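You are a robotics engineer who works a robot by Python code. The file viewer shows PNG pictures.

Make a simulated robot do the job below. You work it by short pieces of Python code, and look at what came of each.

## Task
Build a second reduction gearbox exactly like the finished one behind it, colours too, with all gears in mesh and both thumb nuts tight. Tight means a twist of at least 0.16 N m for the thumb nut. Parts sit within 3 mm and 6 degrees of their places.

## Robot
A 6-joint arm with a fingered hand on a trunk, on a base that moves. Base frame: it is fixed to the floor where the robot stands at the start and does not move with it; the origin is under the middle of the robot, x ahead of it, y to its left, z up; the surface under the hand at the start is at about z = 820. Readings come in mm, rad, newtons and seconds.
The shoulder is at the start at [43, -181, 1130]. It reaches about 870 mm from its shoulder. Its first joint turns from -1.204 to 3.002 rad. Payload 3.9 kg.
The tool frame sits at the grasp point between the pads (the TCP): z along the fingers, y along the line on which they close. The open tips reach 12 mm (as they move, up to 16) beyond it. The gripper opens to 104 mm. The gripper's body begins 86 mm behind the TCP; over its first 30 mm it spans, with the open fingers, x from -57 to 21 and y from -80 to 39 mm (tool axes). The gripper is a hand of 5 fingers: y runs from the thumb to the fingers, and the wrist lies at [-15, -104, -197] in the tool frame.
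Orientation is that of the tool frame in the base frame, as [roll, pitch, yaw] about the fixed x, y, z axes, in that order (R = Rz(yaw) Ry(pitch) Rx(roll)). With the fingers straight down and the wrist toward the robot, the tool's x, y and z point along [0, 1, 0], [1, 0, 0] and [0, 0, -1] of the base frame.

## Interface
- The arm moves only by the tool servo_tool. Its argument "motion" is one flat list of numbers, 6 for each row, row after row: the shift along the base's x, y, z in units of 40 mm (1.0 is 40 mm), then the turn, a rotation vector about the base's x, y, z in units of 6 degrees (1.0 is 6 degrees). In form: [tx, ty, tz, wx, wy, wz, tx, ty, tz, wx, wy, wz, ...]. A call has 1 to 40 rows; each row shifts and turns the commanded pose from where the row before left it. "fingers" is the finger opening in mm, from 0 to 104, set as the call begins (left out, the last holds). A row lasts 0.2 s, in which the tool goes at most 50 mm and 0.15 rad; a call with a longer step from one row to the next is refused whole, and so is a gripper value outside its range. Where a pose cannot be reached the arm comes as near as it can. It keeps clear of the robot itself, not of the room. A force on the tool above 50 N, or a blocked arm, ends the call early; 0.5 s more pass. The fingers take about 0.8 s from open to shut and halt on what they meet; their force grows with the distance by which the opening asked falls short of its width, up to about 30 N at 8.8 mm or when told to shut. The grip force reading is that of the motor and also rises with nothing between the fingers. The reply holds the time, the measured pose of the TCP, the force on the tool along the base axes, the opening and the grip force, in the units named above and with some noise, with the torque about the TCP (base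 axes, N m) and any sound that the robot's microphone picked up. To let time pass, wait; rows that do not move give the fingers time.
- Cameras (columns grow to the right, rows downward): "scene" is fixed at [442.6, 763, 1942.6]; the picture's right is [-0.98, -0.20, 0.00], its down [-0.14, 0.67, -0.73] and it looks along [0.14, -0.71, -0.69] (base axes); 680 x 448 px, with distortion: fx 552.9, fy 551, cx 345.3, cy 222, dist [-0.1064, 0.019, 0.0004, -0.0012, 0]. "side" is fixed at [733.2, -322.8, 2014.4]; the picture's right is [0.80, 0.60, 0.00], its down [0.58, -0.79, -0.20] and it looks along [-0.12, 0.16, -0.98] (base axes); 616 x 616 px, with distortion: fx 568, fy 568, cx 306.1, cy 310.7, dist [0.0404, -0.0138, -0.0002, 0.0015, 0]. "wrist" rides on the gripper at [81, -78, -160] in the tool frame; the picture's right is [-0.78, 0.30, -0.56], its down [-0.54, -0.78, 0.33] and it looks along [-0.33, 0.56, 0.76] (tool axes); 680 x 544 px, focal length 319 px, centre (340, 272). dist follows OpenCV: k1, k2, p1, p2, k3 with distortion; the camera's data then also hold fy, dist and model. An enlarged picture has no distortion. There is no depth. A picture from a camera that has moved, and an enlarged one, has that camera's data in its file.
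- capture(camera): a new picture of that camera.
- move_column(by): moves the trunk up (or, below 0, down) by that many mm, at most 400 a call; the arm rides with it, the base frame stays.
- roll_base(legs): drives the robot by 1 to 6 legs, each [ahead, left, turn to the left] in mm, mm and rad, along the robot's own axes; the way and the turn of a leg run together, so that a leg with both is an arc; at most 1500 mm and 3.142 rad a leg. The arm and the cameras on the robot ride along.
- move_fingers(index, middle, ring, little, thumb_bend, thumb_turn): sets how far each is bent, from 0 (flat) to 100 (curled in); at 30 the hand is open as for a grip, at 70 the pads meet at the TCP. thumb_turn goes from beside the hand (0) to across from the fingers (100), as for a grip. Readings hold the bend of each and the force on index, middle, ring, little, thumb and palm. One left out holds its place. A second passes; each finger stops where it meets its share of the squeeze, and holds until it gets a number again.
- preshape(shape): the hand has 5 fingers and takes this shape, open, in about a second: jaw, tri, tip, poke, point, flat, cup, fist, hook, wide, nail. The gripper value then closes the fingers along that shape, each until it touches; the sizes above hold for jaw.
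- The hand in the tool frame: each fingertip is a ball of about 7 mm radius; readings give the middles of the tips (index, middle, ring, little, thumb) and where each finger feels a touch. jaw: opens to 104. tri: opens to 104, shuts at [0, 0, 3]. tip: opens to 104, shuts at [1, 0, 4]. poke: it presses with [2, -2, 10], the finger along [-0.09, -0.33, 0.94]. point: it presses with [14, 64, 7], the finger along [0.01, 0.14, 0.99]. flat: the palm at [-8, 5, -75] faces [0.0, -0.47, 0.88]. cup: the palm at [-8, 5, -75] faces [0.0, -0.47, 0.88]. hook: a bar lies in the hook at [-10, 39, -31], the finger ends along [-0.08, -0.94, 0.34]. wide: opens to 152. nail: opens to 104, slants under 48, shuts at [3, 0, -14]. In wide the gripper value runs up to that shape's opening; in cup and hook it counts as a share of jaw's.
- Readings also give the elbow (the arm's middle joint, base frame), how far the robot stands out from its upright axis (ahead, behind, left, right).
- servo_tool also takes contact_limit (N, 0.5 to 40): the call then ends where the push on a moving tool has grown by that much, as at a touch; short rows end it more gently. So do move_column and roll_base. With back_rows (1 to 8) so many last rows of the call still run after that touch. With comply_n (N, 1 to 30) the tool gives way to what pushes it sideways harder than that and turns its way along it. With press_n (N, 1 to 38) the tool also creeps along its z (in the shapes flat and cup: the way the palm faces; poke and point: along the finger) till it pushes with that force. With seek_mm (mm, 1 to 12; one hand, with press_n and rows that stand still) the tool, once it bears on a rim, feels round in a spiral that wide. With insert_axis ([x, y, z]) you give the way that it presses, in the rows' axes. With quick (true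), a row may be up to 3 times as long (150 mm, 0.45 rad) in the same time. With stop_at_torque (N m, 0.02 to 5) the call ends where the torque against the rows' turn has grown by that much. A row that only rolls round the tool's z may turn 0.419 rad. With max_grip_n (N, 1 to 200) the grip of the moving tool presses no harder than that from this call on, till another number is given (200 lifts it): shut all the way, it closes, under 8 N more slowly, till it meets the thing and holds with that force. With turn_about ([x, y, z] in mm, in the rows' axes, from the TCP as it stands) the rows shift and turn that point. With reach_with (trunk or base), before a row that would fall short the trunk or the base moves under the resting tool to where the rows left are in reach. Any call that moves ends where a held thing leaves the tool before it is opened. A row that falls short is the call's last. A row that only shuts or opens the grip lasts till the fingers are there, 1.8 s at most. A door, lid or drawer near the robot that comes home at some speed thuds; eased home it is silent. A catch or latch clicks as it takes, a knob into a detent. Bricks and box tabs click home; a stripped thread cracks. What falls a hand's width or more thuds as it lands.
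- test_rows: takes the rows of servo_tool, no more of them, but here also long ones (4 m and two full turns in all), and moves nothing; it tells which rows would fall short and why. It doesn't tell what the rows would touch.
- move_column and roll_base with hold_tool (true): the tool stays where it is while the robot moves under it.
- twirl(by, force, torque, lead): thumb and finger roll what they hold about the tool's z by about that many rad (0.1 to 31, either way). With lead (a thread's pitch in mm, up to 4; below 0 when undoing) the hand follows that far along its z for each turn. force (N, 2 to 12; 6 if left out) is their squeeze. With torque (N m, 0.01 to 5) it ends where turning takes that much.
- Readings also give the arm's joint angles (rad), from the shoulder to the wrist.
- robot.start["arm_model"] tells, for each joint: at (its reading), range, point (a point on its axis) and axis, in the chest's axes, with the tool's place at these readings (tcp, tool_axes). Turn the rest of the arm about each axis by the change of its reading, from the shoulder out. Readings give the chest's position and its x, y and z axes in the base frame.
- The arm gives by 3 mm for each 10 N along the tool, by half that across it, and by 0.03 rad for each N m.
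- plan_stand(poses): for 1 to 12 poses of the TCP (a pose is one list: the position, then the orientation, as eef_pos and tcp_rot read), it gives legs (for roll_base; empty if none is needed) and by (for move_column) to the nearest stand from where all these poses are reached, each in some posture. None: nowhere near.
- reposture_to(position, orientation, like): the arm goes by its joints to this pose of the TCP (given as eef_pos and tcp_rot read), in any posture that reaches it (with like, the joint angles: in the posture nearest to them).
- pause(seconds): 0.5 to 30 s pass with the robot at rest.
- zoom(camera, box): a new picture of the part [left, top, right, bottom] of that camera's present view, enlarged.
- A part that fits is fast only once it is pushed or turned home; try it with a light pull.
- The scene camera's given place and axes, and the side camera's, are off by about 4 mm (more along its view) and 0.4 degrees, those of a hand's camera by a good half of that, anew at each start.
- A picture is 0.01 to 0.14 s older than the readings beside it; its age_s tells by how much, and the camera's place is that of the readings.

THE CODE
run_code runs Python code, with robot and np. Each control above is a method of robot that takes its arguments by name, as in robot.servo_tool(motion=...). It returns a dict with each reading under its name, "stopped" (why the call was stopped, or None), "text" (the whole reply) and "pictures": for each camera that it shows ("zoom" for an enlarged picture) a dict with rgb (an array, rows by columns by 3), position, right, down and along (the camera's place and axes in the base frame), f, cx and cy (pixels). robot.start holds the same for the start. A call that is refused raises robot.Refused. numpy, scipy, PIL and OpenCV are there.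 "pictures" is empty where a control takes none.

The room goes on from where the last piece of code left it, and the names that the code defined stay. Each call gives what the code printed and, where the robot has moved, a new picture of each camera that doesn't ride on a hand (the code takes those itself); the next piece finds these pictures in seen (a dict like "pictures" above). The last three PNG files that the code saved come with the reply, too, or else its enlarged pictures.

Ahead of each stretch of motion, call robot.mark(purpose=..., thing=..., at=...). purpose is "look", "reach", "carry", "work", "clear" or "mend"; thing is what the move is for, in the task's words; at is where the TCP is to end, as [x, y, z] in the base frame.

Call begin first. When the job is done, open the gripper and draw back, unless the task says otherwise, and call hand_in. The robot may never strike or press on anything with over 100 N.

Request:
begin()

```text
The code runs in /workdir/runs/start0.
clock: 0.0
eef_pos: [304.8, -581.7, 1240.9]
tcp_rot: [-3.141, -0.002, 1.57]
ft_force: [0.2, 0.4, -0.2]
ft_torque: [-0.06, -0.02, -0.01]
finger_gap: 103.7
grasp_force: 0.0
shape: jaw
bend: [30.0, 30.0, 30.0, 30.0, 30.0, 97.0]
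finger forces: [0.1, 0.0, 0.0, 0.0, 0.0, 0.1]
fingertips: [[5.8, 58.1, 3.7], [-10.9, 59.3, 3.4], [-27.0, 58.7, -0.3], [-41.9, 57.2, -19.0], [0.1, -58.7, 2.3]]
joint angles: [0.922, 1.866, 0.0, 1.564, 1.862, -1.723, -0.01]
elbow: [-5.2, -500.8, 1219.7]
trunk travel left (down, up): [-239.0, 218.0]
robot x, y, heading: [-1.1, 0.1, -0.002]
stands out: [381.0, 284.0, 284.0, 644.0]
chest position: [3.2, -4.7, 1133.8]
chest axes: [[0.9921, 0.0006, -0.1253], [0.0, 1.0, 0.0044], [0.1253, -0.0044, 0.9921]]
at 0 s; pictures: scene, side
```

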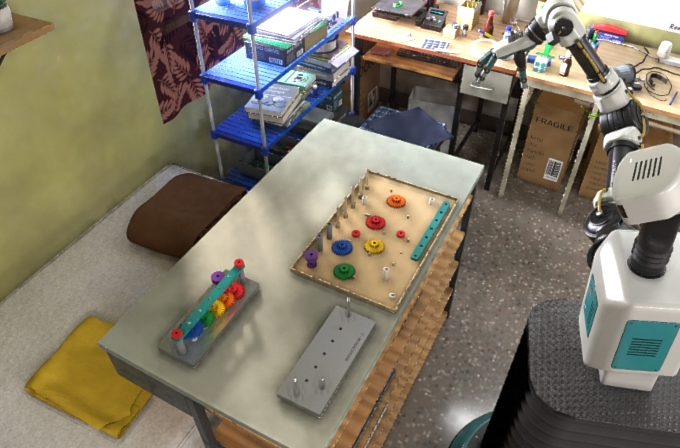

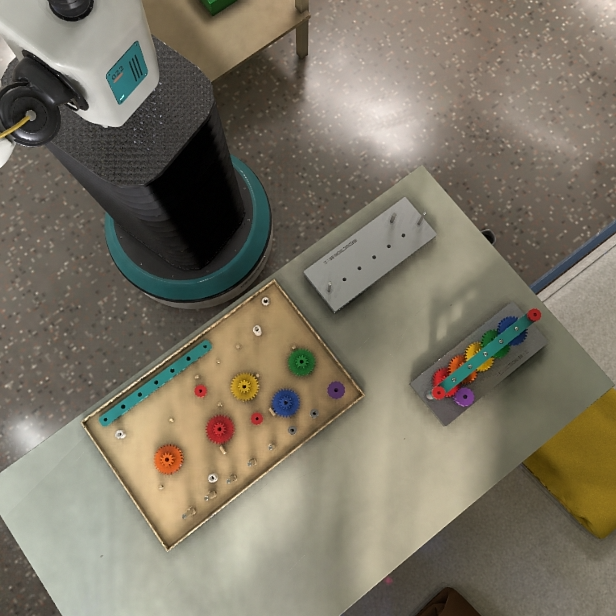

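```python
import json
print({k:(v if k not in('pictures',) else list(v.keys())) for k,v in robot.start.items() if k!='text'})
from PIL import Image
def sv(r,name,key=None):
    p=r['pictures']; k=key or list(p.keys())[0]
    Image.fromarray(np.asarray(p[k]['rgb']).astype(np.uint8)).save(name)
    return p[k]
z1=sv(robot.zoom(camera='side',box=[400,290,560,440]),'a.png')
z2=sv(robot.zoom(camera='scene',box=[150,245,280,375]),'b.png')
z3=sv(robot.zoom(camera='side',box=[290,185,450,325]),'c.png')
print({k:v for k,v in z1.items() if k!='rgb'}, z1['rgb'].shape)
```

```text
{'stopped': None, 'clock': 0.0, 'eef_pos': [304.8, -581.7, 1240.9], 'tcp_rot': [-3.141, -0.002, 1.57], 'ft_force': [0.2, 0.4, -0.2], 'ft_torque': [-0.06, -0.02, -0.01], 'finger_gap': 103.7, 'grasp_force': 0.0, 'shape': 'jaw', 'bend': [30.0, 30.0, 30.0, 30.0, 30.0, 97.0], 'finger forces': [0.1, 0.0, 0.0, 0.0, 0.0, 0.1], 'fingertips': [[5.8, 58.1, 3.7], [-10.9, 59.3, 3.4], [-27.0, 58.7, -0.3], [-41.9, 57.2, -19.0], [0.1, -58.7, 2.3]], 'joint angles': [0.922, 1.866, 0.0, 1.564, 1.862, -1.723, -0.01], 'elbow': [-5.2, -500.8, 1219.7], 'trunk travel left (down, up)': [-239.0, 218.0], 'robot x, y, heading': [-1.1, 0.1, -0.002], 'stands out': [381.0, 284.0, 284.0, 644.0], 'chest position': [3.2, -4.7, 1133.8], 'chest axes': [[0.9921, 0.0006, -0.1253], [0.0, 1.0, 0.0044], [0.1253, -0.0044, 0.9921]], 'pictures': ['scene', 'wrist', 'side'], 'arm_model': {'at': [0.92153, 1.86611, 0.0, 1.56329, 1.86262, -1.72264, -0.01012], 'range': [[-1.15192, 2.96706], [-0.40143, 2.56563], [0.0, 0.0], [0.03491, 2.51327], [-2.86234, 2.86234], [-2.00713, 2.00713], [-3.00197, 3.00197]], 'point': [[39.5, -106.6, 1.5], [39.5, -176.3, 1.8], [16.4, -271.2, 19.7], [-19.3, -492.5, 85.2], [32.0, -521.5, 167.8], [155.8, -584.0, 332.3], [194.1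, -584.4, 292.9]], 'axis': [[-0.0006, -1.0, 0.0044], [-0.6045, -0.0032, -0.7966], [0.0, 0.0, 0.0], [-0.762, 0.2939, 0.577], [0.6027, -0.004, 0.7979], [-0.0077, -1.0, 0.0008], [0.6976, -0.0059, -0.7165]], 'slides': [False, False, False, False, False, False, False], 'tcp': [284.2, -570.5, 149.6], 'tool_axes': [[0.0005, 1.0, -0.0078], [0.992, 0.0005, 0.1259], [0.1259, -0.0078, -0.992]]}}
{'position': array([ 733.2, -322.8, 2014.4]), 'right': array([0.802 , 0.5973, 0.    ]), 'down': array([ 0.5849, -0.7853, -0.2029]), 'along': array([-0.1212,  0.1627, -0.9792]), 'f': 2214.4, 'cx': -364.6, 'cy': 97.0, 'age_s': 0.088} (616, 616, 3)
at 0 s; pictures: a.png, b.png, c.png
```

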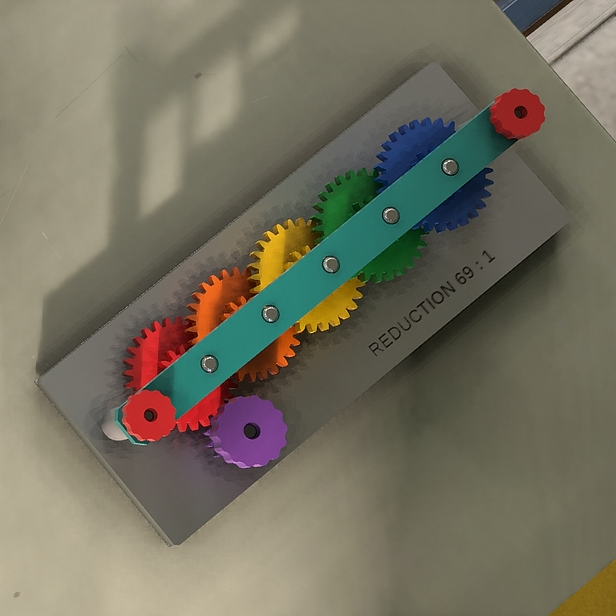

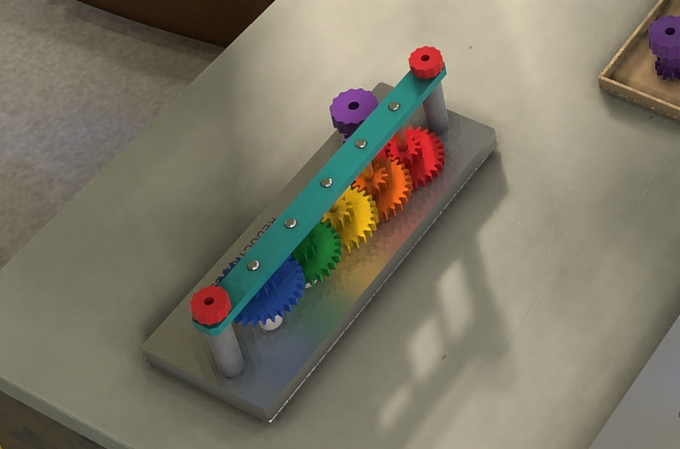

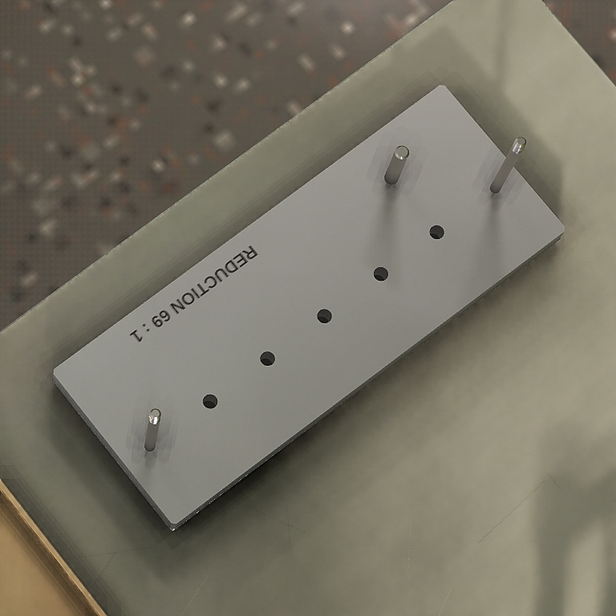

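```python
z4=sv(robot.zoom(camera='side',box=[200,270,370,440]),'a.png')
z5=sv(robot.zoom(camera='side',box=[80,330,290,550]),'b.png')
z6=sv(robot.zoom(camera='scene',box=[285,165,465,315]),'c.png')
```

```text
at 0 s; pictures: a.png, b.png, c.png
```

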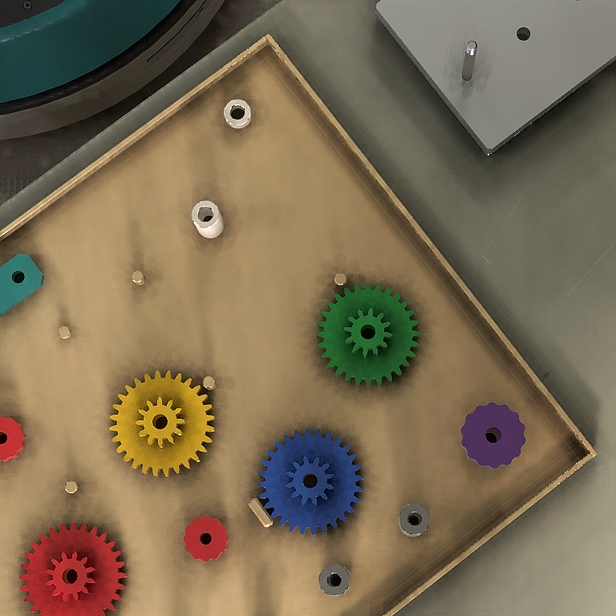

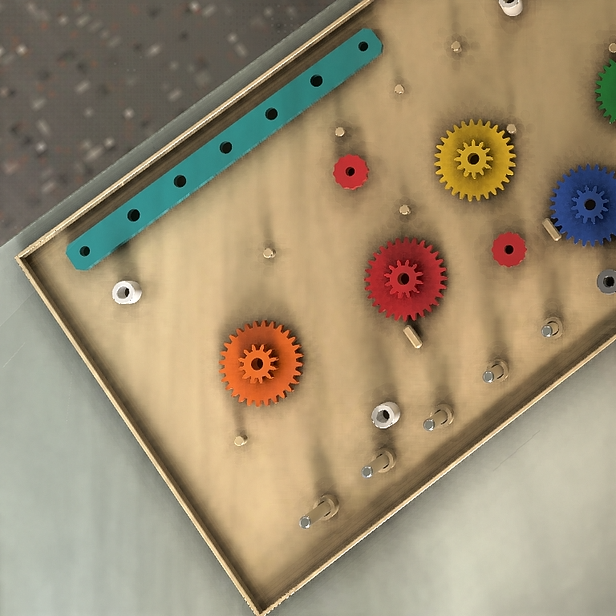

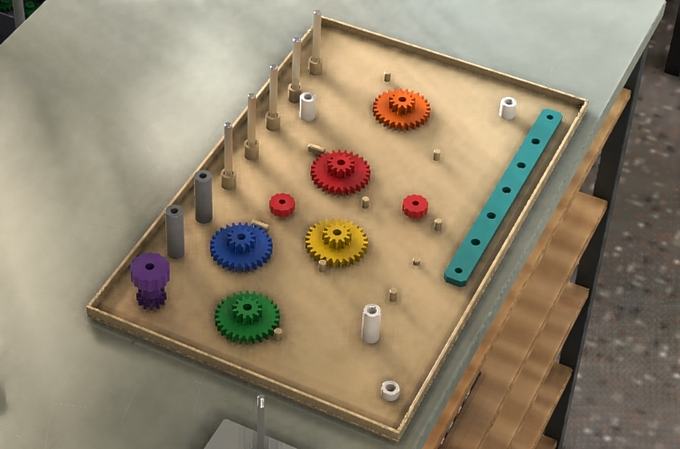

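```python
z7=sv(robot.zoom(camera='scene',box=[158,295,238,368]),'a.png')
z8=sv(robot.zoom(camera='scene',box=[195,252,270,325]),'b.png')
z9=sv(robot.zoom(camera='scene',box=[290,215,390,295]),'c.png')
```

```text
at 0 s; pictures: a.png, b.png, c.png
```

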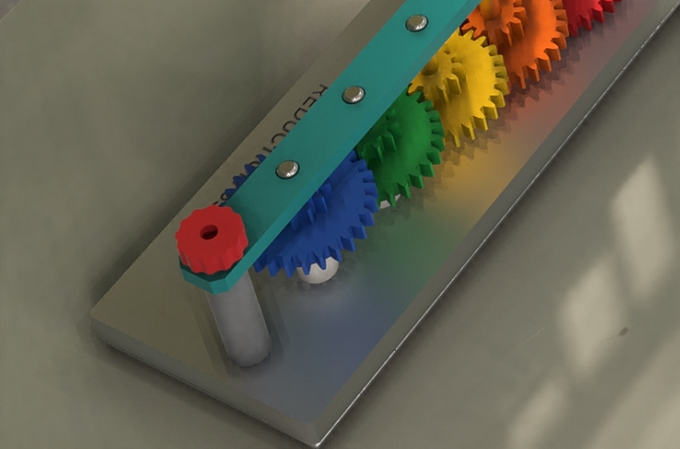

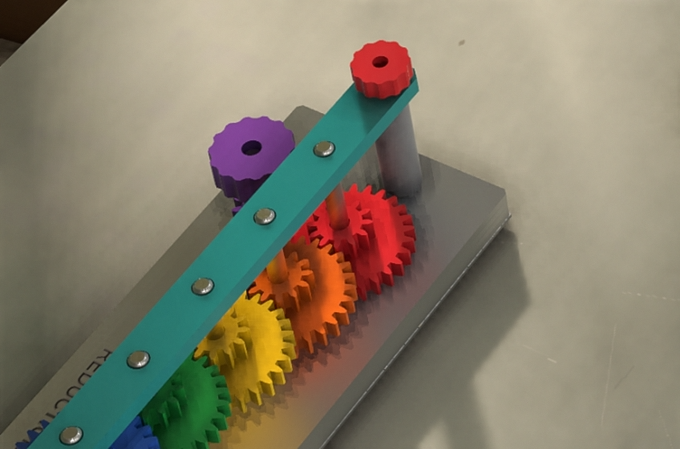

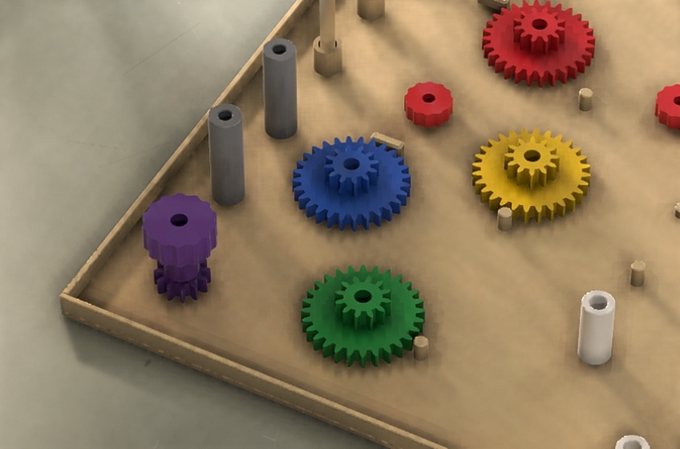

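```python
import cv2
def ray(p,u,v):
    d=np.array(p['along'])+np.array(p['right'])*(u-p['cx'])/p['f']+np.array(p['down'])*(v-p['cy'])/p['f']
    return np.array(p['position'],float),d/np.linalg.norm(d)
def onz(p,u,v,z):
    o,d=ray(p,u,v); return o+d*(z-o[2])/d[2]
def proj(p,X):
    X=np.asarray(X,float)-p['position']; w=X@p['along']
    return np.stack([p['cx']+p['f']*(X@p['right'])/w,p['cy']+p['f']*(X@p['down'])/w],-1)
def tri(*obs):
    A=np.zeros((3,3));b=np.zeros(3);rs=[]
    for p,u,v in obs:
        o,d=ray(p,u,v);M=np.eye(3)-np.outer(d,d);A+=M;b+=M@o;rs.append((o,M))
    X=np.linalg.solve(A,b)
    return X,[float(np.linalg.norm(M@(X-o))) for o,M in rs]
np.set_printoptions(precision=1,suppress=True,linewidth=150)
z10=sv(robot.zoom(camera='scene',box=[315,168,415,248]),'a.png')
z11=sv(robot.zoom(camera='scene',box=[365,230,465,310]),'b.png')
z12=sv(robot.zoom(camera='scene',box=[270,290,390,425]),'c.png')
for n,o in dict(
 green=((z4,368,332),(z9,362,296)),
 blue=((z4,310,481),(z9,351,163)),
 yellow=((z4,160,422),(z9,531,155)),
 red=((z4,71,576),(z9,539,23)),
 purple=((z4,492,435),(z9,179,220)),
 post1=((z4,414,520),(z9,225,114)),
 post2=((z4,334,580),(z9,280,48)),
 nut1=((z4,205,538),(z9,428,98)),
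 spL=((z4,205,214),(z9,597,301)),
 spS=((z4,237,112),(z6,390,387)),
 orange=((z5,257,363),(z6,402,99)),
 sp2=((z5,124,292),(z6,508,101)),
 sp3=((z5,383,415),(z6,306,97)),
 nut2=((z5,350,171),(z6,415,202)),
 br0=((z5,84,251),(z6,550,117)),
 br1=((z5,363,46),(z6,458,270)),
 sh1=((z5,304,522),(z6,317,12)),
 sh5=((z5,546,329),(z6,228,124)),
 mnutA=((z1,150,415),(z8,380,62)),
 mnutB=((z1,520,112),(z7,208,232)),
 mpurple=((z1,251,431),(z8,251,148)),
 msh1=((z1,210,364),(z8,324,148)),
 msh5=((z1,450,167),(z7,287,169)),
 ).items():
    print(n,*tri(*o))
```

```text
green [ 644.1 -218.3  826.6] [0.5669516421308335, 0.5669516421308753]
blue [ 668.1 -306.3  825.6] [0.18567205591918512, 0.18567205591938318]
yellow [ 579.3 -330.9  824.9] [0.6528854942900554, 0.6528854942902823]
red [ 591.6 -429.3  824.2] [0.11074589391209132, 0.11074589391223762]
purple [ 736.2 -225.5  853.3] [0.44094518585724296, 0.4409451858571619]
post1 [ 728.6 -289.6  864.8] [0.027643427628420664, 0.02764342762843938]
post2 [ 712.6 -341.7  864.6] [0.25790525661076097, 0.2579052566111153]
nut1 [ 639.5 -367.5  818.6] [0.5720102666422708, 0.5720102666425513]
spL [ 530.  -221.3  845.1] [1.0944440942419895, 1.094444094241962]
spS [ 503.  -158.8  817.8] [1.2307134999582994, 1.2307134999583418]
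orange [ 543.8 -539.5  822.2] [0.7384470388572099, 0.7384470388570823]
sp2 [ 434.6 -558.6  822.2] [1.0581883725934704, 1.0581883725934307]
sp3 [ 640.6 -511.8  831.9] [1.2501267550079114, 1.2501267550081536]
nut2 [ 511.  -392.4  819.2] [0.9472646578190486, 0.9472646578190366]
br0 [ 389.  -555.9  810.3] [1.4079466038496955, 1.4079466038497155]
br1 [ 459.6 -313.7  815.1] [1.24913309679535, 1.2491330967952186]
sh1 [ 644.5 -589.5  883.2] [0.49668133202441117, 0.4966813320245816]
sh5 [ 698.3 -392.   888.6] [0.33049218096148514, 0.3304921809612143]
mnutA [ 897.4 -115.1  904.6] [0.014304019321485435, 0.014304019321843579]
mnutB [963.4 124.7 907.2] [0.842300451701745, 0.8423004517013787]
mpurple [948.2 -84.9 872.2] [0.16600601169696752, 0.16600601169679038]
msh1 [908.8 -73.8 893.7] [0.16366029925287645, 0.16366029925317446]
msh5 [952.2  83.6 894.9] [0.5203524417122933, 0.5203524417125657]
at 0 s; pictures: a.png, b.png, c.png
```

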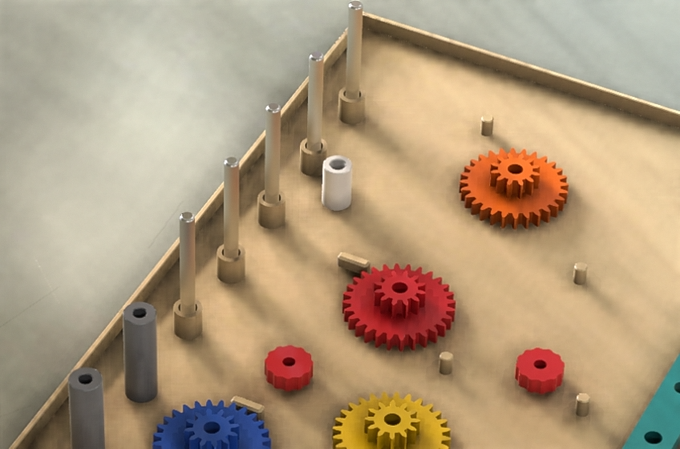

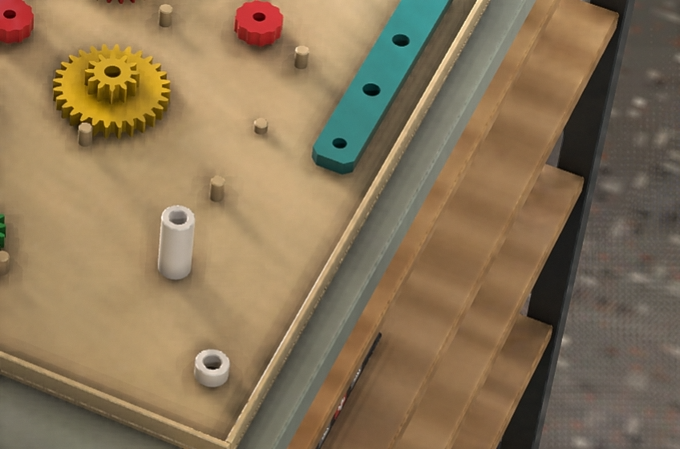

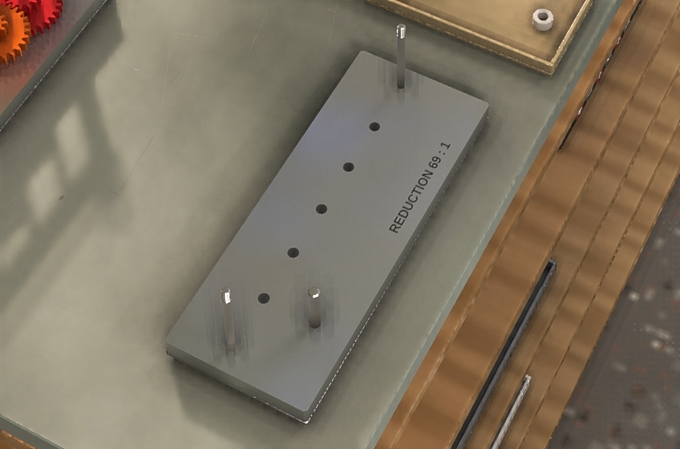

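```python
w0=sv(robot.capture(camera='wrist'),'a.png')
print({k:v for k,v in w0.items() if k!='rgb'})
h0=sv(robot.zoom(camera='scene',box=[455,5,575,100]),'b.png')
for n,o in dict(
 h1=((z3,437,232),(z12,264,298)),
 h2=((z3,381,274),(z12,293,252.5)),
 h3=((z3,324.5,316),(z12,321,209)),
 h4=((z3,267.5,358.5),(z12,348,167)),
 h5=((z3,210,401.5),(z12,374,126.5)),
 stubtop=((z3,402,152),(z12,314,292)),
 studA=((z3,521,142),(z12,226,292)),
 studB=((z3,155,413),(z12,401,28)),
 ).items():
    print(n,*tri(*o))
import inspect
print([m for m in dir(robot) if not m.startswith('_')])
```

```text
{'position': array([ 227. , -500.6, 1399.9]), 'right': array([ 0.3, -0.8,  0.6]), 'down': array([-0.8, -0.5, -0.3]), 'along': array([ 0.6, -0.3, -0.8]), 'f': 318.9, 'cx': 340.0, 'cy': 272.0, 'age_s': 0.043}
h1 [657.4 136.8 828.3] [0.9826148103337438, 0.9826148103338291]
h2 [646.2  97.6 827.7] [1.0476474038148103, 1.0476474038150232]
h3 [634.9  58.4 827.2] [1.0984501018448931, 1.0984501018448263]
h4 [623.6  19.1 826.8] [1.0999603160606415, 1.099960316060746]
h5 [612.2 -20.3 826.5] [1.0715406290551326, 1.0715406290552416]
stubtop [618.  148.1 868. ] [0.9791880270617239, 0.9791880270615672]
studA [669.1 177.8 900. ] [0.7235547374054354, 0.7235547374054739]
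studB [599.9 -60.7 897.5] [0.9634973516863092, 0.9634973516861572]
['Refused', 'start']
at 0 s; pictures: a.png, b.png
```

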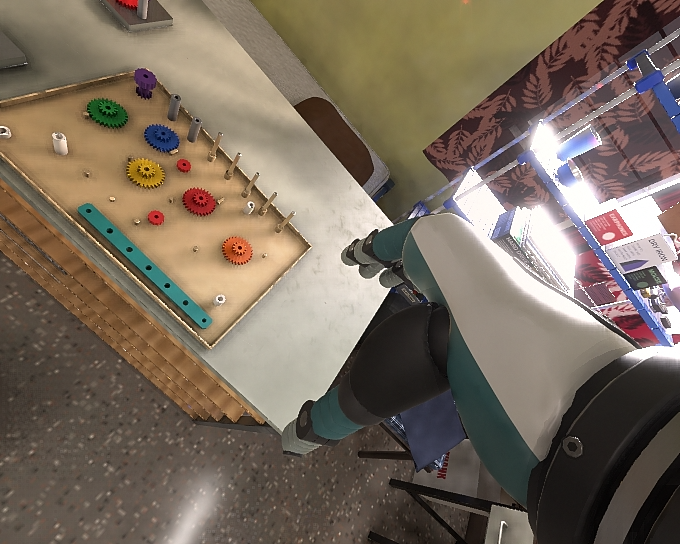

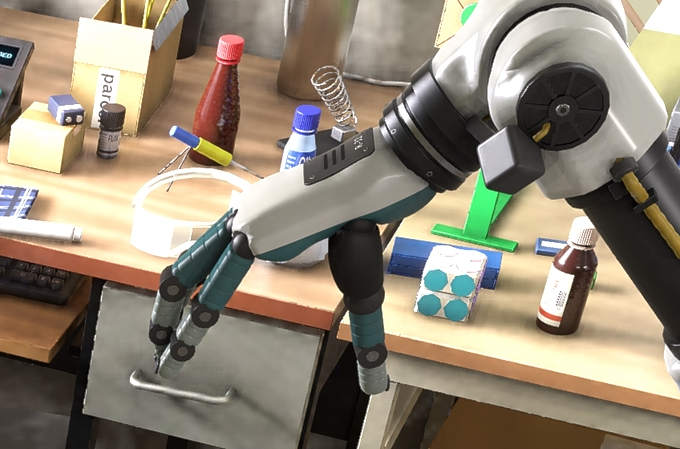

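```python
from scipy.spatial.transform import Rotation as Rot
from scipy.optimize import least_squares
from scipy.ndimage import map_coordinates, gaussian_filter
np.set_printoptions(precision=2,suppress=True,linewidth=150)
full={c:robot.start['pictures'][c] for c in('scene','side','wrist')}
for c in full: print(c,{k:v for k,v in full[c].items() if k!='rgb'})
SIZE={'scene':(680,448),'side':(616,616),'wrist':(680,544)}
def projd(p,X):
    X=np.asarray(X,float)-p['position']; w=X@p['along']; x=X@p['right']/w; y=X@p['down']/w
    if 'dist' in p:
        k1,k2,p1,p2,k3=p['dist']; r2=x*x+y*y; s=1+k1*r2+k2*r2*r2+k3*r2**3
        x,y=x*s+2*p1*x*y+p2*(r2+2*x*x), y*s+p1*(r2+2*y*y)+2*p2*x*y
    return np.array([p['cx']+p['f']*x,p['cy']+p.get('fy',p['f'])*y])
def zoomat(cam,X,fac=6,base=None):
    p=base or full[cam]; W,H=SIZE[cam]; u,v=projd(p,X); w=W/fac;h=H/fac
    l=float(np.clip(u-w/2,0,W-w));t=float(np.clip(v-h/2,0,H-h))
    r=robot.zoom(camera=cam,box=[l,t,l+w,t+h]); q=dict(list(r['pictures'].values())[0]); q['cam']=cam
    return q
def rect(p,C,half=20,res=0.1):
    n=int(2*half/res); s=(np.arange(n)-n/2+.5)*res
    # picture up = +x, picture left = +y
    Xs=np.stack([C[0]-s[:,None]+0*s[None,:],C[1]-s[None,:]+0*s[:,None],np.full((n,n),C[2])],-1)
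    uv=proj(p,Xs).astype(np.float32)
    return cv2.remap(np.asarray(p['rgb']).astype(np.uint8),uv[...,0],uv[...,1],cv2.INTER_LINEAR)
def sheet(ims,name,cols=5,labels=None):
    h=max(i.shape[0] for i in ims);w=max(i.shape[1] for i in ims);rows=-(-len(ims)//cols)
    S=np.zeros((rows*h,cols*w,3),np.uint8)
    for k,i in enumerate(ims):
        i=np.ascontiguousarray(i.copy())
        if labels: cv2.putText(i,str(labels[k]),(3,14),cv2.FONT_HERSHEY_SIMPLEX,.45,(255,255,255),1)
        S[k//cols*h:k//cols*h+i.shape[0],k%cols*w:k%cols*w+i.shape[1]]=i
    Image.fromarray(S).save(name)
P0=dict(green=[644.1,-218.3,826.6],blue=[668.1,-306.3,825.6],yellow=[579.3,-330.9,824.9],red=[591.6,-429.3,824.2],orange=[543.8,-539.5,822.2],
 purple=[736.2,-225.5,853.3],post1=[728.6,-289.6,864.8],post2=[712.6,-341.7,864.6],nut1=[639.5,-367.5,818.6],nut2=[511,-392.4,819.2],
 sp4=[530,-221.3,845.1],sp1=[503,-158.8,817.8],sp2=[434.6,-558.6,822.2],sp3=[640.6,-511.8,831.9],br0=[389,-555.9,810.3],br6=[459.6,-313.7,815.1],
 h1=[657.4,136.8,828.3],h2=[646.2,97.6,827.7],h3=[634.9,58.4,827.2],h4=[623.6,19.1,826.8],h5=[612.2,-20.3,826.5],
 mnutA=[897.4,-115.1,904.6],mnutB=[963.4,124.7,907.2],mpurple=[948.2,-84.9,872.2])
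Z0={}
for c in('scene','side','wrist'):
    ims=[];lab=[]
    for n,X in P0.items():
        u,v=projd(full[c],X)
        if not(5<u<SIZE[c][0]-5 and 5<v<SIZE[c][1]-5):continue
        q=zoomat(c,X);Z0[c,n]=q;ims.append(rect(q,np.array(X),20,.2));lab.append(n)
    sheet(ims,c+'.png',6,lab)
```

```text
scene {'position': array([ 442.6,  763. , 1942.6]), 'right': array([-0.98, -0.2 ,  0.  ]), 'down': array([-0.14,  0.67, -0.73]), 'along': array([ 0.14, -0.71, -0.69]), 'f': 552.9, 'cx': 345.3, 'cy': 222.0, 'fy': 551.0, 'dist': array([-0.11,  0.02,  0.  , -0.  ,  0.  ]), 'model': 'radial', 'age_s': 0.08}
side {'position': array([ 733.2, -322.8, 2014.4]), 'right': array([0.8, 0.6, 0. ]), 'down': array([ 0.58, -0.79, -0.2 ]), 'along': array([-0.12,  0.16, -0.98]), 'f': 568.0, 'cx': 306.1, 'cy': 310.7, 'fy': 568.0, 'dist': array([ 0.04, -0.01, -0.  ,  0.  ,  0.  ]), 'model': 'radial', 'age_s': 0.088}
wrist {'position': array([ 227. , -500.6, 1399.9]), 'right': array([ 0.3 , -0.78,  0.56]), 'down': array([-0.78, -0.54, -0.33]), 'along': array([ 0.56, -0.33, -0.76]), 'f': 318.9, 'cx': 340.0, 'cy': 272.0, 'age_s': 0.043}
at 0 s; pictures: scene.png, side.png, wrist.png
```

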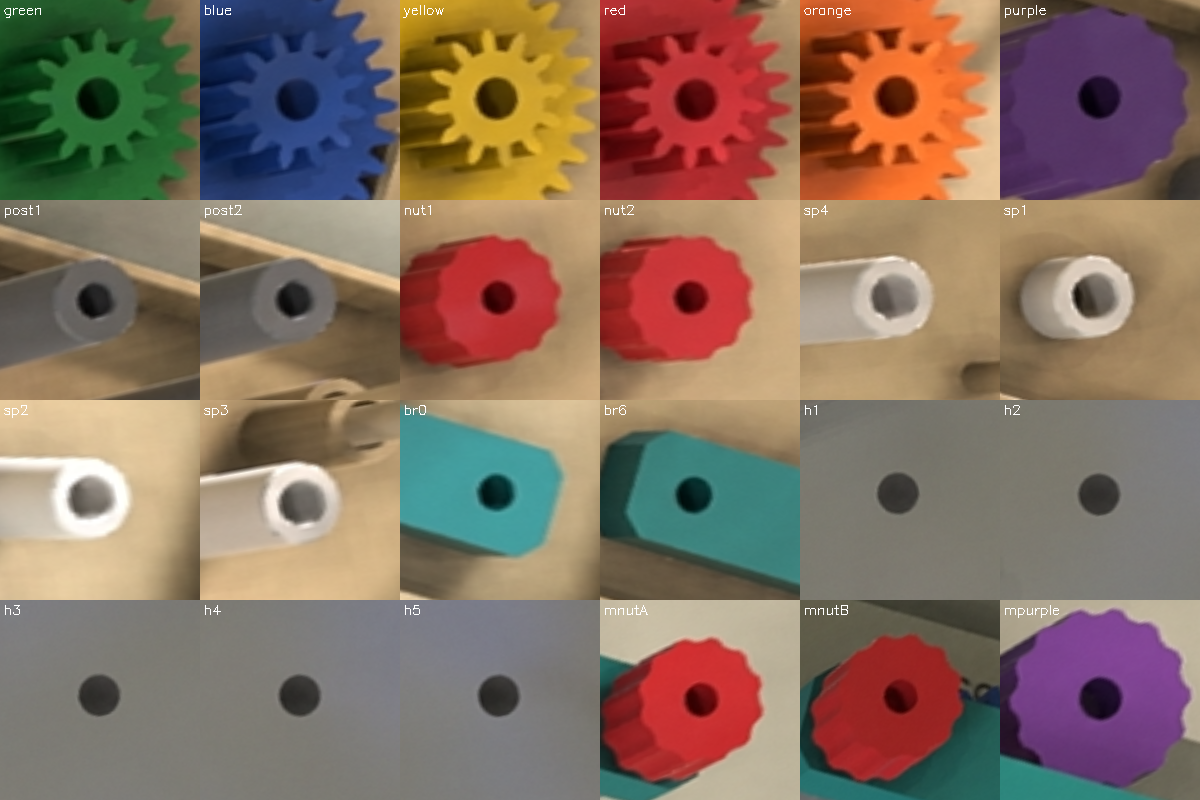

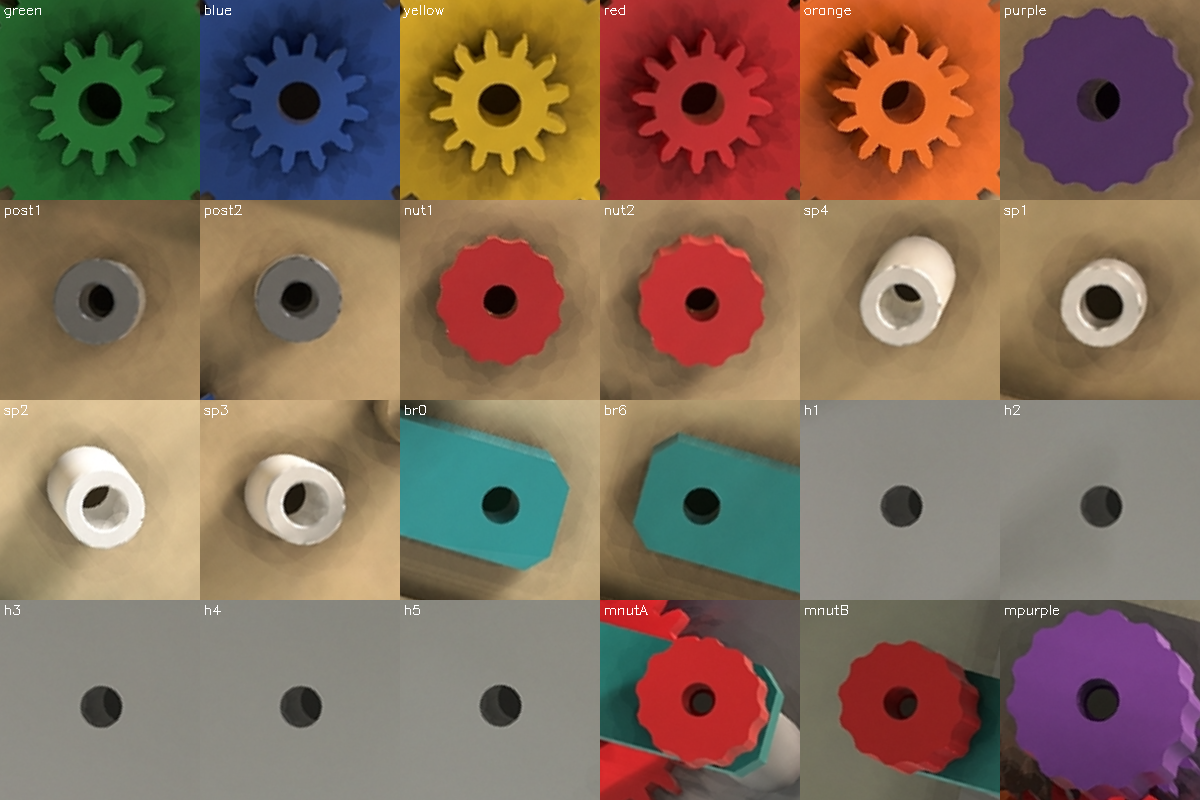

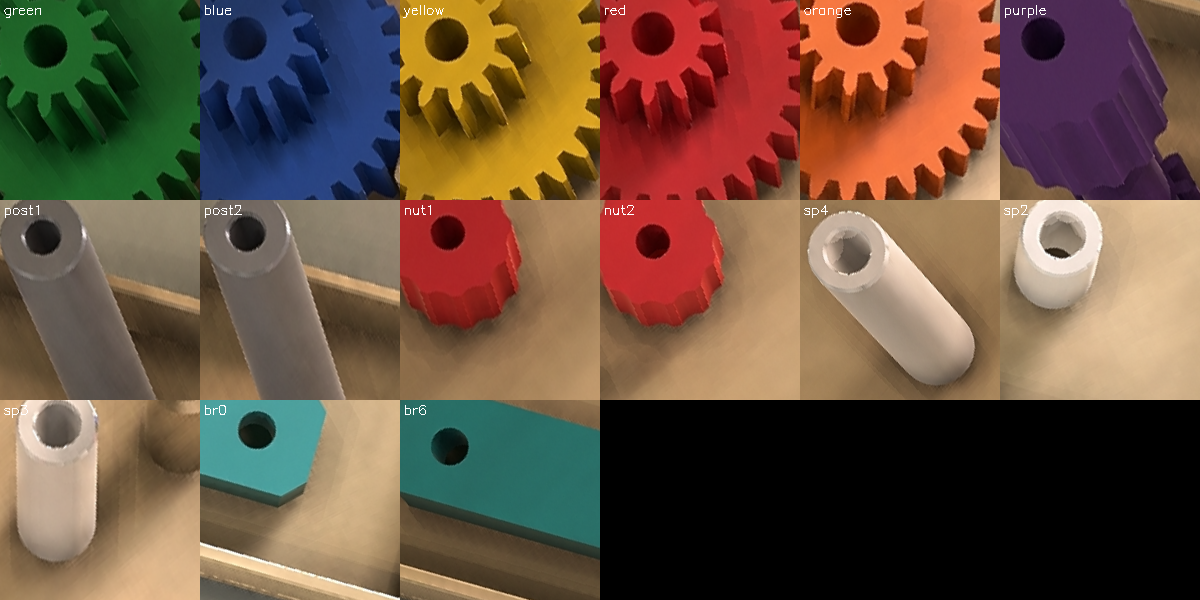

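```python
def fitcirc(p,C,r0,dr=1.2,sign=1,it=3,arc=None,chan=None):
    im=np.asarray(p['rgb']).astype(float); g=im.sum(2) if chan is None else im@np.array(chan,float)
    g=gaussian_filter(g,.8); C=np.array(C,float); r=r0
    th=np.linspace(0,2*np.pi,72,endpoint=False) if arc is None else np.linspace(arc[0],arc[1],60)
    for k in range(it):
        d=dr if k==0 else min(dr,.6); rr=np.linspace(r-d,r+d,61)
        X=np.stack([C[0]+np.cos(th)[:,None]*rr,C[1]+np.sin(th)[:,None]*rr,np.full((len(th),61),C[2])],-1)
        uv=proj(p,X); v=map_coordinates(g,[uv[...,1],uv[...,0]],order=1,mode='nearest')
        gr=np.gradient(v,axis=1); gr=gr*sign if sign else abs(gr); j=gr.argmax(1); pts=X[np.arange(len(th)),j,:2]
        s=least_squares(lambda a:np.r_[np.hypot(*(pts-a[:2]).T)-a[2],(a[2]-r0)*.8],[C[0],C[1],r],loss='cauchy',f_scale=.08)
        C[:2]=s.x[:2];r=s.x[2]
    return C,r,float(np.median(abs(s.fun)))
R0={n:4.25 for n in P0}
for n in('post1','post2','br0','br6'):R0[n]=3.7
for n in('nut1','nut2','mnutA','mnutB'):R0[n]=3.3
for n in('sp1','sp2','sp3','sp4'):R0[n]=4.7
off={'scene':{n:(0.3,0.6) for n in P0},'side':{n:(-.6,0) for n in P0},'wrist':dict(green=(10.8,11),blue=(12.4,11),yellow=(12.2,10.8),red=(13.4,9.4),orange=(15.4,8.6),purple=(12.4,11.4),post1=(12.6,11.4),post2=(13.4,10.8),nut1=(13.6,10.6),nut2=(11.8,9.4),sp4=(9.6,10.8),sp2=(12.8,7.8),sp3=(15,8.6),br0=(14,8.6),br6=(10.8,10.2))}
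OBS=[]  # (cam, picture, name, u, v)
for c in('scene','side','wrist'):
    ims=[];lab=[]
    for n,X in P0.items():
        if (c,n) not in Z0:continue
        q=Z0[c,n]; C=np.array(X)+np.r_[off[c][n],0]
        if c=='side' and n.startswith('sp'): C[0]-=.6
        C,r,e=fitcirc(q,C,R0[n],1.0)
        OBS.append((c,q,n,*proj(q,C))); im=rect(q,C,10,.1); cv2.circle(im,(100,100),int(r*10),(0,255,0),1)
        ims.append(im);lab.append(f'{n} {r:.2f} {e:.2f}')
    sheet(ims,c+'.png',6,lab)
```

```text
at 0 s; pictures: scene.png, side.png, wrist.png
```

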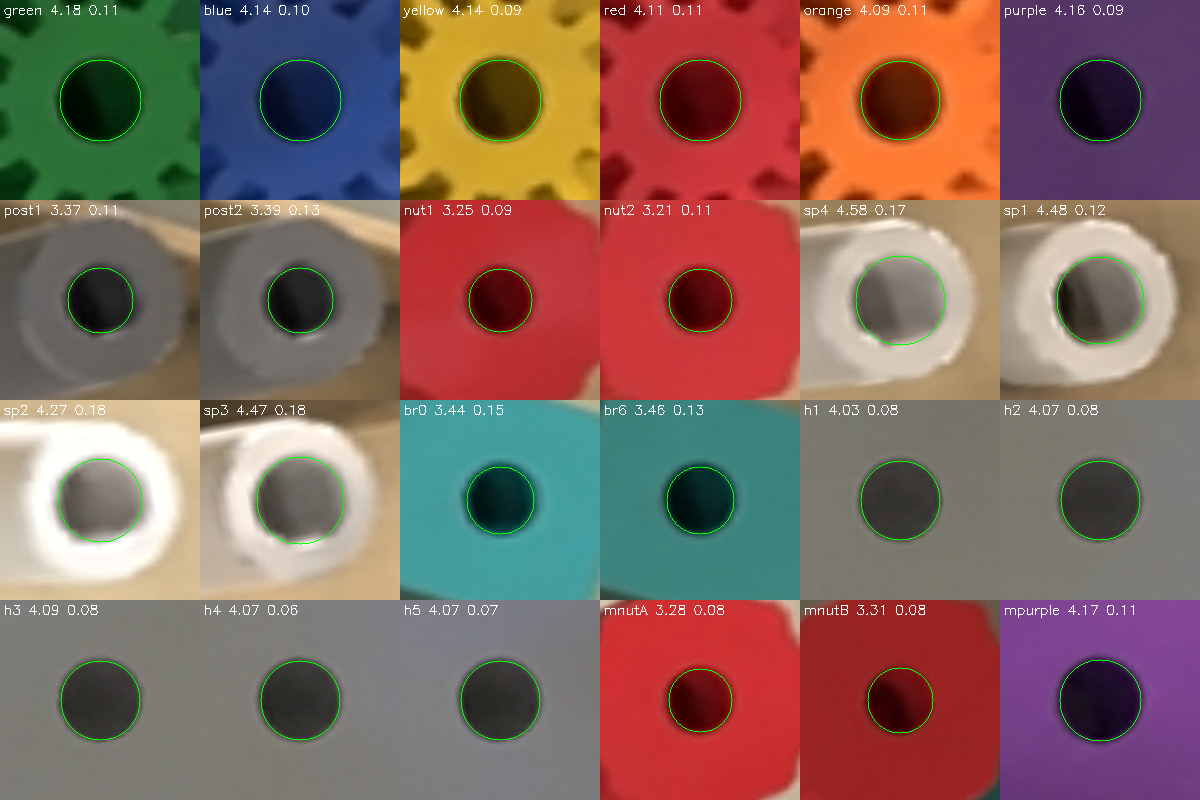

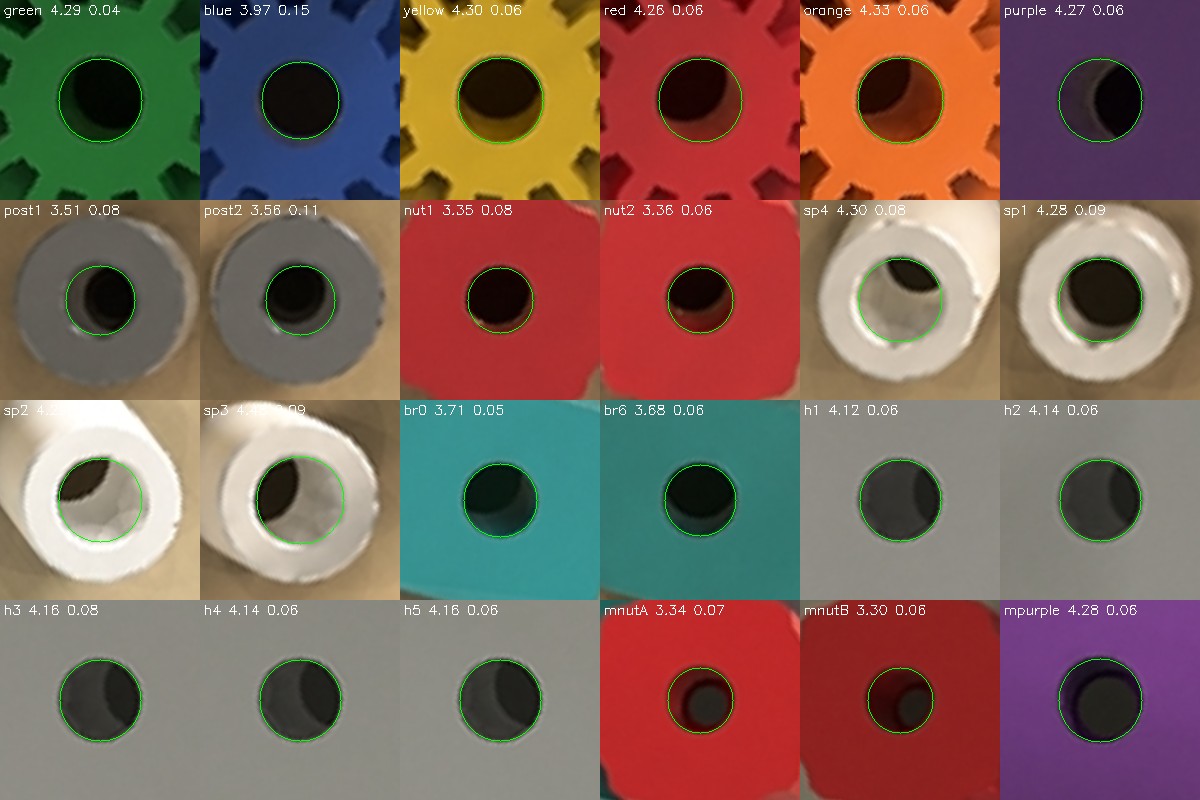

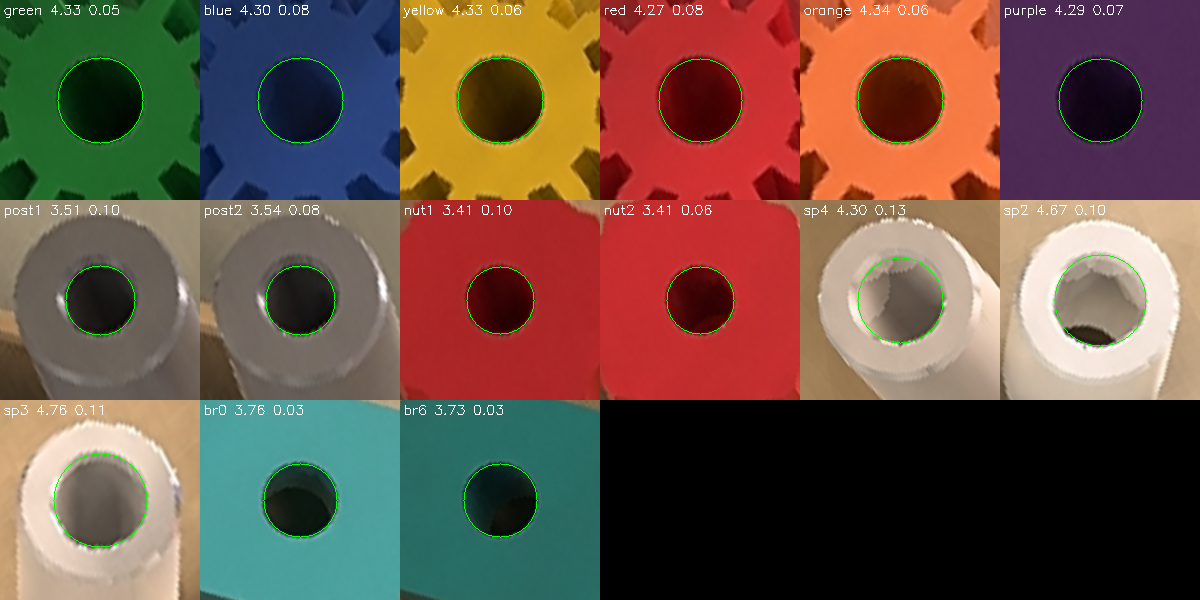

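```python
def camR(p):
    M=np.stack([p['right'],p['down'],p['along']],1); U,_,V=np.linalg.svd(M); return U@V
def corr(p,e):
    R=camR(p); R2=R@Rot.from_rotvec(np.radians(e[3:6])).as_matrix(); q=dict(p)
    q['position']=np.array(p['position'])+R@e[:3]; q['right'],q['down'],q['along']=R2.T; return q
GROUPS=[['green','blue','yellow','red','orange'],['post1','post2'],['nut1','nut2'],['br0','br6'],['h1','h2','h3','h4','h5'],['mnutA','mnutB']]
CAMS=['scene','side','wrist']
def BA(OBS,P,extra=None,views=True):
    names=sorted({o[2] for o in OBS}); ix={n:i for i,n in enumerate(names)}
    vk=sorted({tuple(np.round(o[1]['position']/3)) if 'vid' not in o[1] else (o[1]['vid'],) for o in OBS if o[0]=='wrist'},key=str)
    def vkey(q): return vk.index(tuple(np.round(q['position']/3)) if 'vid' not in q else (q['vid'],))
    pre=[(CAMS.index(c),camR(q),np.array(q['position']),ix[n],(u-q['cx'])/q['f'],(v-q['cy'])/q['f'],vkey(q) if c=='wrist' else -1,.35 if n.startswith('sp') or (c,n)==('side','blue') else .1) for c,q,n,u,v in OBS]
    ci=np.array([a[0] for a in pre]);Rs=np.array([a[1] for a in pre]);ps=np.array([a[2] for a in pre]);pi=np.array([a[3] for a in pre]);xy=np.array([a[4:6] for a in pre]);vi=np.array([a[6] for a in pre]);sg=np.array([a[7] for a in pre])
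    nv=len(vk);N=len(names)
    def f(x):
        E=x[:18].reshape(3,6);V=np.vstack([x[18:18+6*nv].reshape(nv,6),np.zeros(6)]);X=x[18+6*nv:].reshape(-1,3)
        e=E[ci]+V[vi]; d=np.einsum('nji,nj->ni',Rs,X[pi]-ps)-e[:,:3]
        d=Rot.from_rotvec(np.radians(e[:,3:])).inv().apply(d)
        dist=np.linalg.norm(d,axis=1)
        r=[(((d[:,:2]/d[:,2:]-xy)*d[:,2:])/sg[:,None]).ravel()]
        r.append((E/np.array([[4,4,7,.4,.4,.4],[4,4,7,.4,.4,.4],[2.3,2.3,4,.23,.23,.23]])).ravel())
        r.append((V[:-1]/np.array([.2,.2,.2,.04,.04,.04])).ravel())
        for g in GROUPS:
            z=np.array([X[ix[n],2] for n in g if n in ix])
            if len(z)>1:r.append((z-z.mean())/.05)
        if extra: r.append(extra({n:X[ix[n]] for n in names},E))
        return np.concatenate(r)
    x0=np.r_[np.zeros(18+6*nv),np.array([P[n] for n in names]).ravel()]
    s=least_squares(f,x0,loss='soft_l1',f_scale=2)
    cov=np.linalg.inv(s.jac.T@s.jac); sd=np.sqrt(np.diag(cov))
    E=dict(zip(CAMS,s.x[:18].reshape(3,6)));X=dict(zip(names,s.x[18+6*nv:].reshape(-1,3)));SD=dict(zip(names,sd[18+6*nv:].reshape(-1,3)))
    res=s.fun[:2*len(OBS)].reshape(-1,2)*sg[:,None]
    print('rms',np.sqrt((res**2).mean()));
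    for c in CAMS:print(c,E[c],sd[:18].reshape(3,6)[CAMS.index(c)])
    return E,X,SD,res,s.x[18:18+6*nv].reshape(nv,6)
E,P,SD,res,V=BA(OBS,P0)
for n in P:print(n,P[n],SD[n])
print(np.linalg.norm(P['h1']-P['h5'])/4,np.linalg.norm(P['br0']-P['br6']),np.linalg.norm(P['mnutA']-P['mnutB']))
```

```text
rms 0.062366152009232685
scene [-0.32  1.65  3.09  0.4  -0.09 -0.36] [3.11 2.76 5.28 0.05 0.11 0.11]
side [ 1.77 -0.73  3.48  0.09  0.1  -0.04] [2.51 2.74 3.5  0.1  0.07 0.14]
wrist [ 1.    0.36 -2.03  0.02  0.07  0.17] [2.05 2.14 3.01 0.1  0.1  0.12]
blue [ 669.74 -301.39  842.71] [2.69 2.22 3.77]
br0 [ 396.77 -545.95  832.9 ] [2.51 2.38 3.8 ]
br6 [ 464.43 -309.23  832.9 ] [2.38 2.12 3.8 ]
green [ 645.8  -215.03  842.71] [2.6  2.23 3.77]
h1 [658.16 135.71 840.95] [2.68 2.9  3.78]
h2 [647.06  96.82 840.95] [2.64 2.78 3.78]
h3 [635.92  57.99 840.93] [2.6  2.68 3.78]
h4 [624.83  19.09 840.95] [2.57 2.58 3.78]
h5 [613.81 -19.78 840.95] [2.54 2.49 3.78]
mnutA [ 896.2  -112.77  917.31] [3.19 2.58 3.55]
mnutB [961.2  124.62 917.31] [3.41 3.15 3.55]
mpurple [946.39 -82.67 884.94] [3.36 2.69 3.65]
nut1 [ 642.02 -361.78  836.87] [2.67 2.21 3.78]
nut2 [ 515.28 -386.61  836.88] [2.47 2.16 3.78]
orange [ 548.52 -530.79  842.7 ] [2.63 2.36 3.77]
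post1 [ 729.52 -284.5   880.44] [2.8  2.26 3.66]
post2 [ 714.17 -336.25  880.44] [2.79 2.24 3.66]
purple [ 737.26 -221.78  868.85] [2.8 2.3 3.7]
red [ 594.68 -422.9   842.69] [2.62 2.23 3.77]
sp1 [ 506.5  -156.69  833.63] [2.39 2.24 3.84]
sp2 [ 440.62 -549.81  842.43] [2.54 2.4  3.8 ]
sp3 [ 642.9 -504.2  851.7] [2.78 2.36 3.77]
sp4 [ 533.28 -218.25  860.71] [2.42 2.17 3.72]
yellow [ 582.21 -325.69  842.71] [2.53 2.16 3.77]
40.42378783381317 246.19749690274807 246.12646384901754
at 0 s; pictures: none, as the robot has not moved
```

```python
def cz(cam,X,fac=6,base=None):
    q=zoomat(cam,X,fac,base); return corr(q,E[cam])
SH={'s1':(304,522,317,12),'s5':(546,329,228,124)}
a,_=tri((corr(z5,E['side']),304,522),(corr(z6,E['scene']),317,12)); b,_=tri((corr(z5,E['side']),546,329),(corr(z6,E['scene']),228,124))
print(a,b)
T={f's{i+1}':a+(b-a)*i/4 for i in range(5)}
for n,o in dict(stub=((z3,402,152),(z12,314,292)),studA=((z3,521,142),(z12,226,292)),studB=((z3,155,413),(z12,401,28)),msh1=((z1,210,364),(z8,324,148)),msh5=((z1,450,167),(z7,287,169))).items():
    T[n]=tri((corr(o[0][0],E['side']),*o[0][1:]),(corr(o[1][0],E['scene']),*o[1][1:]))[0]
print(T)
def vrect(p,C,hw=15,z0=None,z1=None,res=.1):
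    # vertical plane through C facing the camera
    d=np.array(C[:2])-p['position'][:2]; d/=np.linalg.norm(d); e=np.array([d[1],-d[0],0])
    s=(np.arange(int(2*hw/res))+.5)*res-hw; zz=z1-(np.arange(int((z1-z0)/res))+.5)*res
    X=np.array([C[0],C[1],0])+s[None,:,None]*e+zz[:,None,None]*np.array([0,0,1.])
    uv=proj(p,X).astype(np.float32)
    return cv2.remap(np.asarray(p['rgb']).astype(np.uint8),uv[...,0],uv[...,1],cv2.INTER_LINEAR),e
def ruler(im,z1,res,step=10):
    im=np.ascontiguousarray(im)
    for z in range(int(z1//step*step),0,-step):
        y=int((z1-z)/res)
        if y>=im.shape[0]:break
        cv2.line(im,(0,y),(12,y),(0,255,255),1);cv2.putText(im,str(z),(14,y+4),cv2.FONT_HERSHEY_SIMPLEX,.35,(0,255,255),1)
    return im
for c in('scene','wrist'):
    ims=[];lab=[]
    for n in T:
        X=T[n].copy();X[2]=870
        u,v=projd(full[c],X)
        if not(5<u<SIZE[c][0]-5 and 5<v<SIZE[c][1]-5):continue
        q=cz(c,X);ims.append(ruler(vrect(q,T[n],10,815,920,.15)[0],920,.15));lab.append(n)
    sheet(ims,c+'.png',10,lab)
ims=[rect(cz('side',T[n]),T[n],10,.1) for n in T];sheet(ims,'side.png',5,list(T))
```

```text
[ 647.68 -578.89  903.78] [ 700.05 -385.87  905.61]
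{'s1': array([ 647.68, -578.89,  903.78]), 's2': array([ 660.77, -530.64,  904.24]), 's3': array([ 673.86, -482.38,  904.7 ]), 's4': array([ 686.96, -434.12,  905.16]), 's5': array([ 700.05, -385.87,  905.61]), 'stub': array([619.14, 146.85, 880.02]), 'studA': array([669.63, 176.51, 910.96]), 'studB': array([602.04, -59.82, 910.79]), 'msh1': array([907.53, -72.08, 905.54]), 'msh5': array([950.2 ,  83.89, 905.14])}
at 0 s; pictures: scene.png, wrist.png, side.png
```

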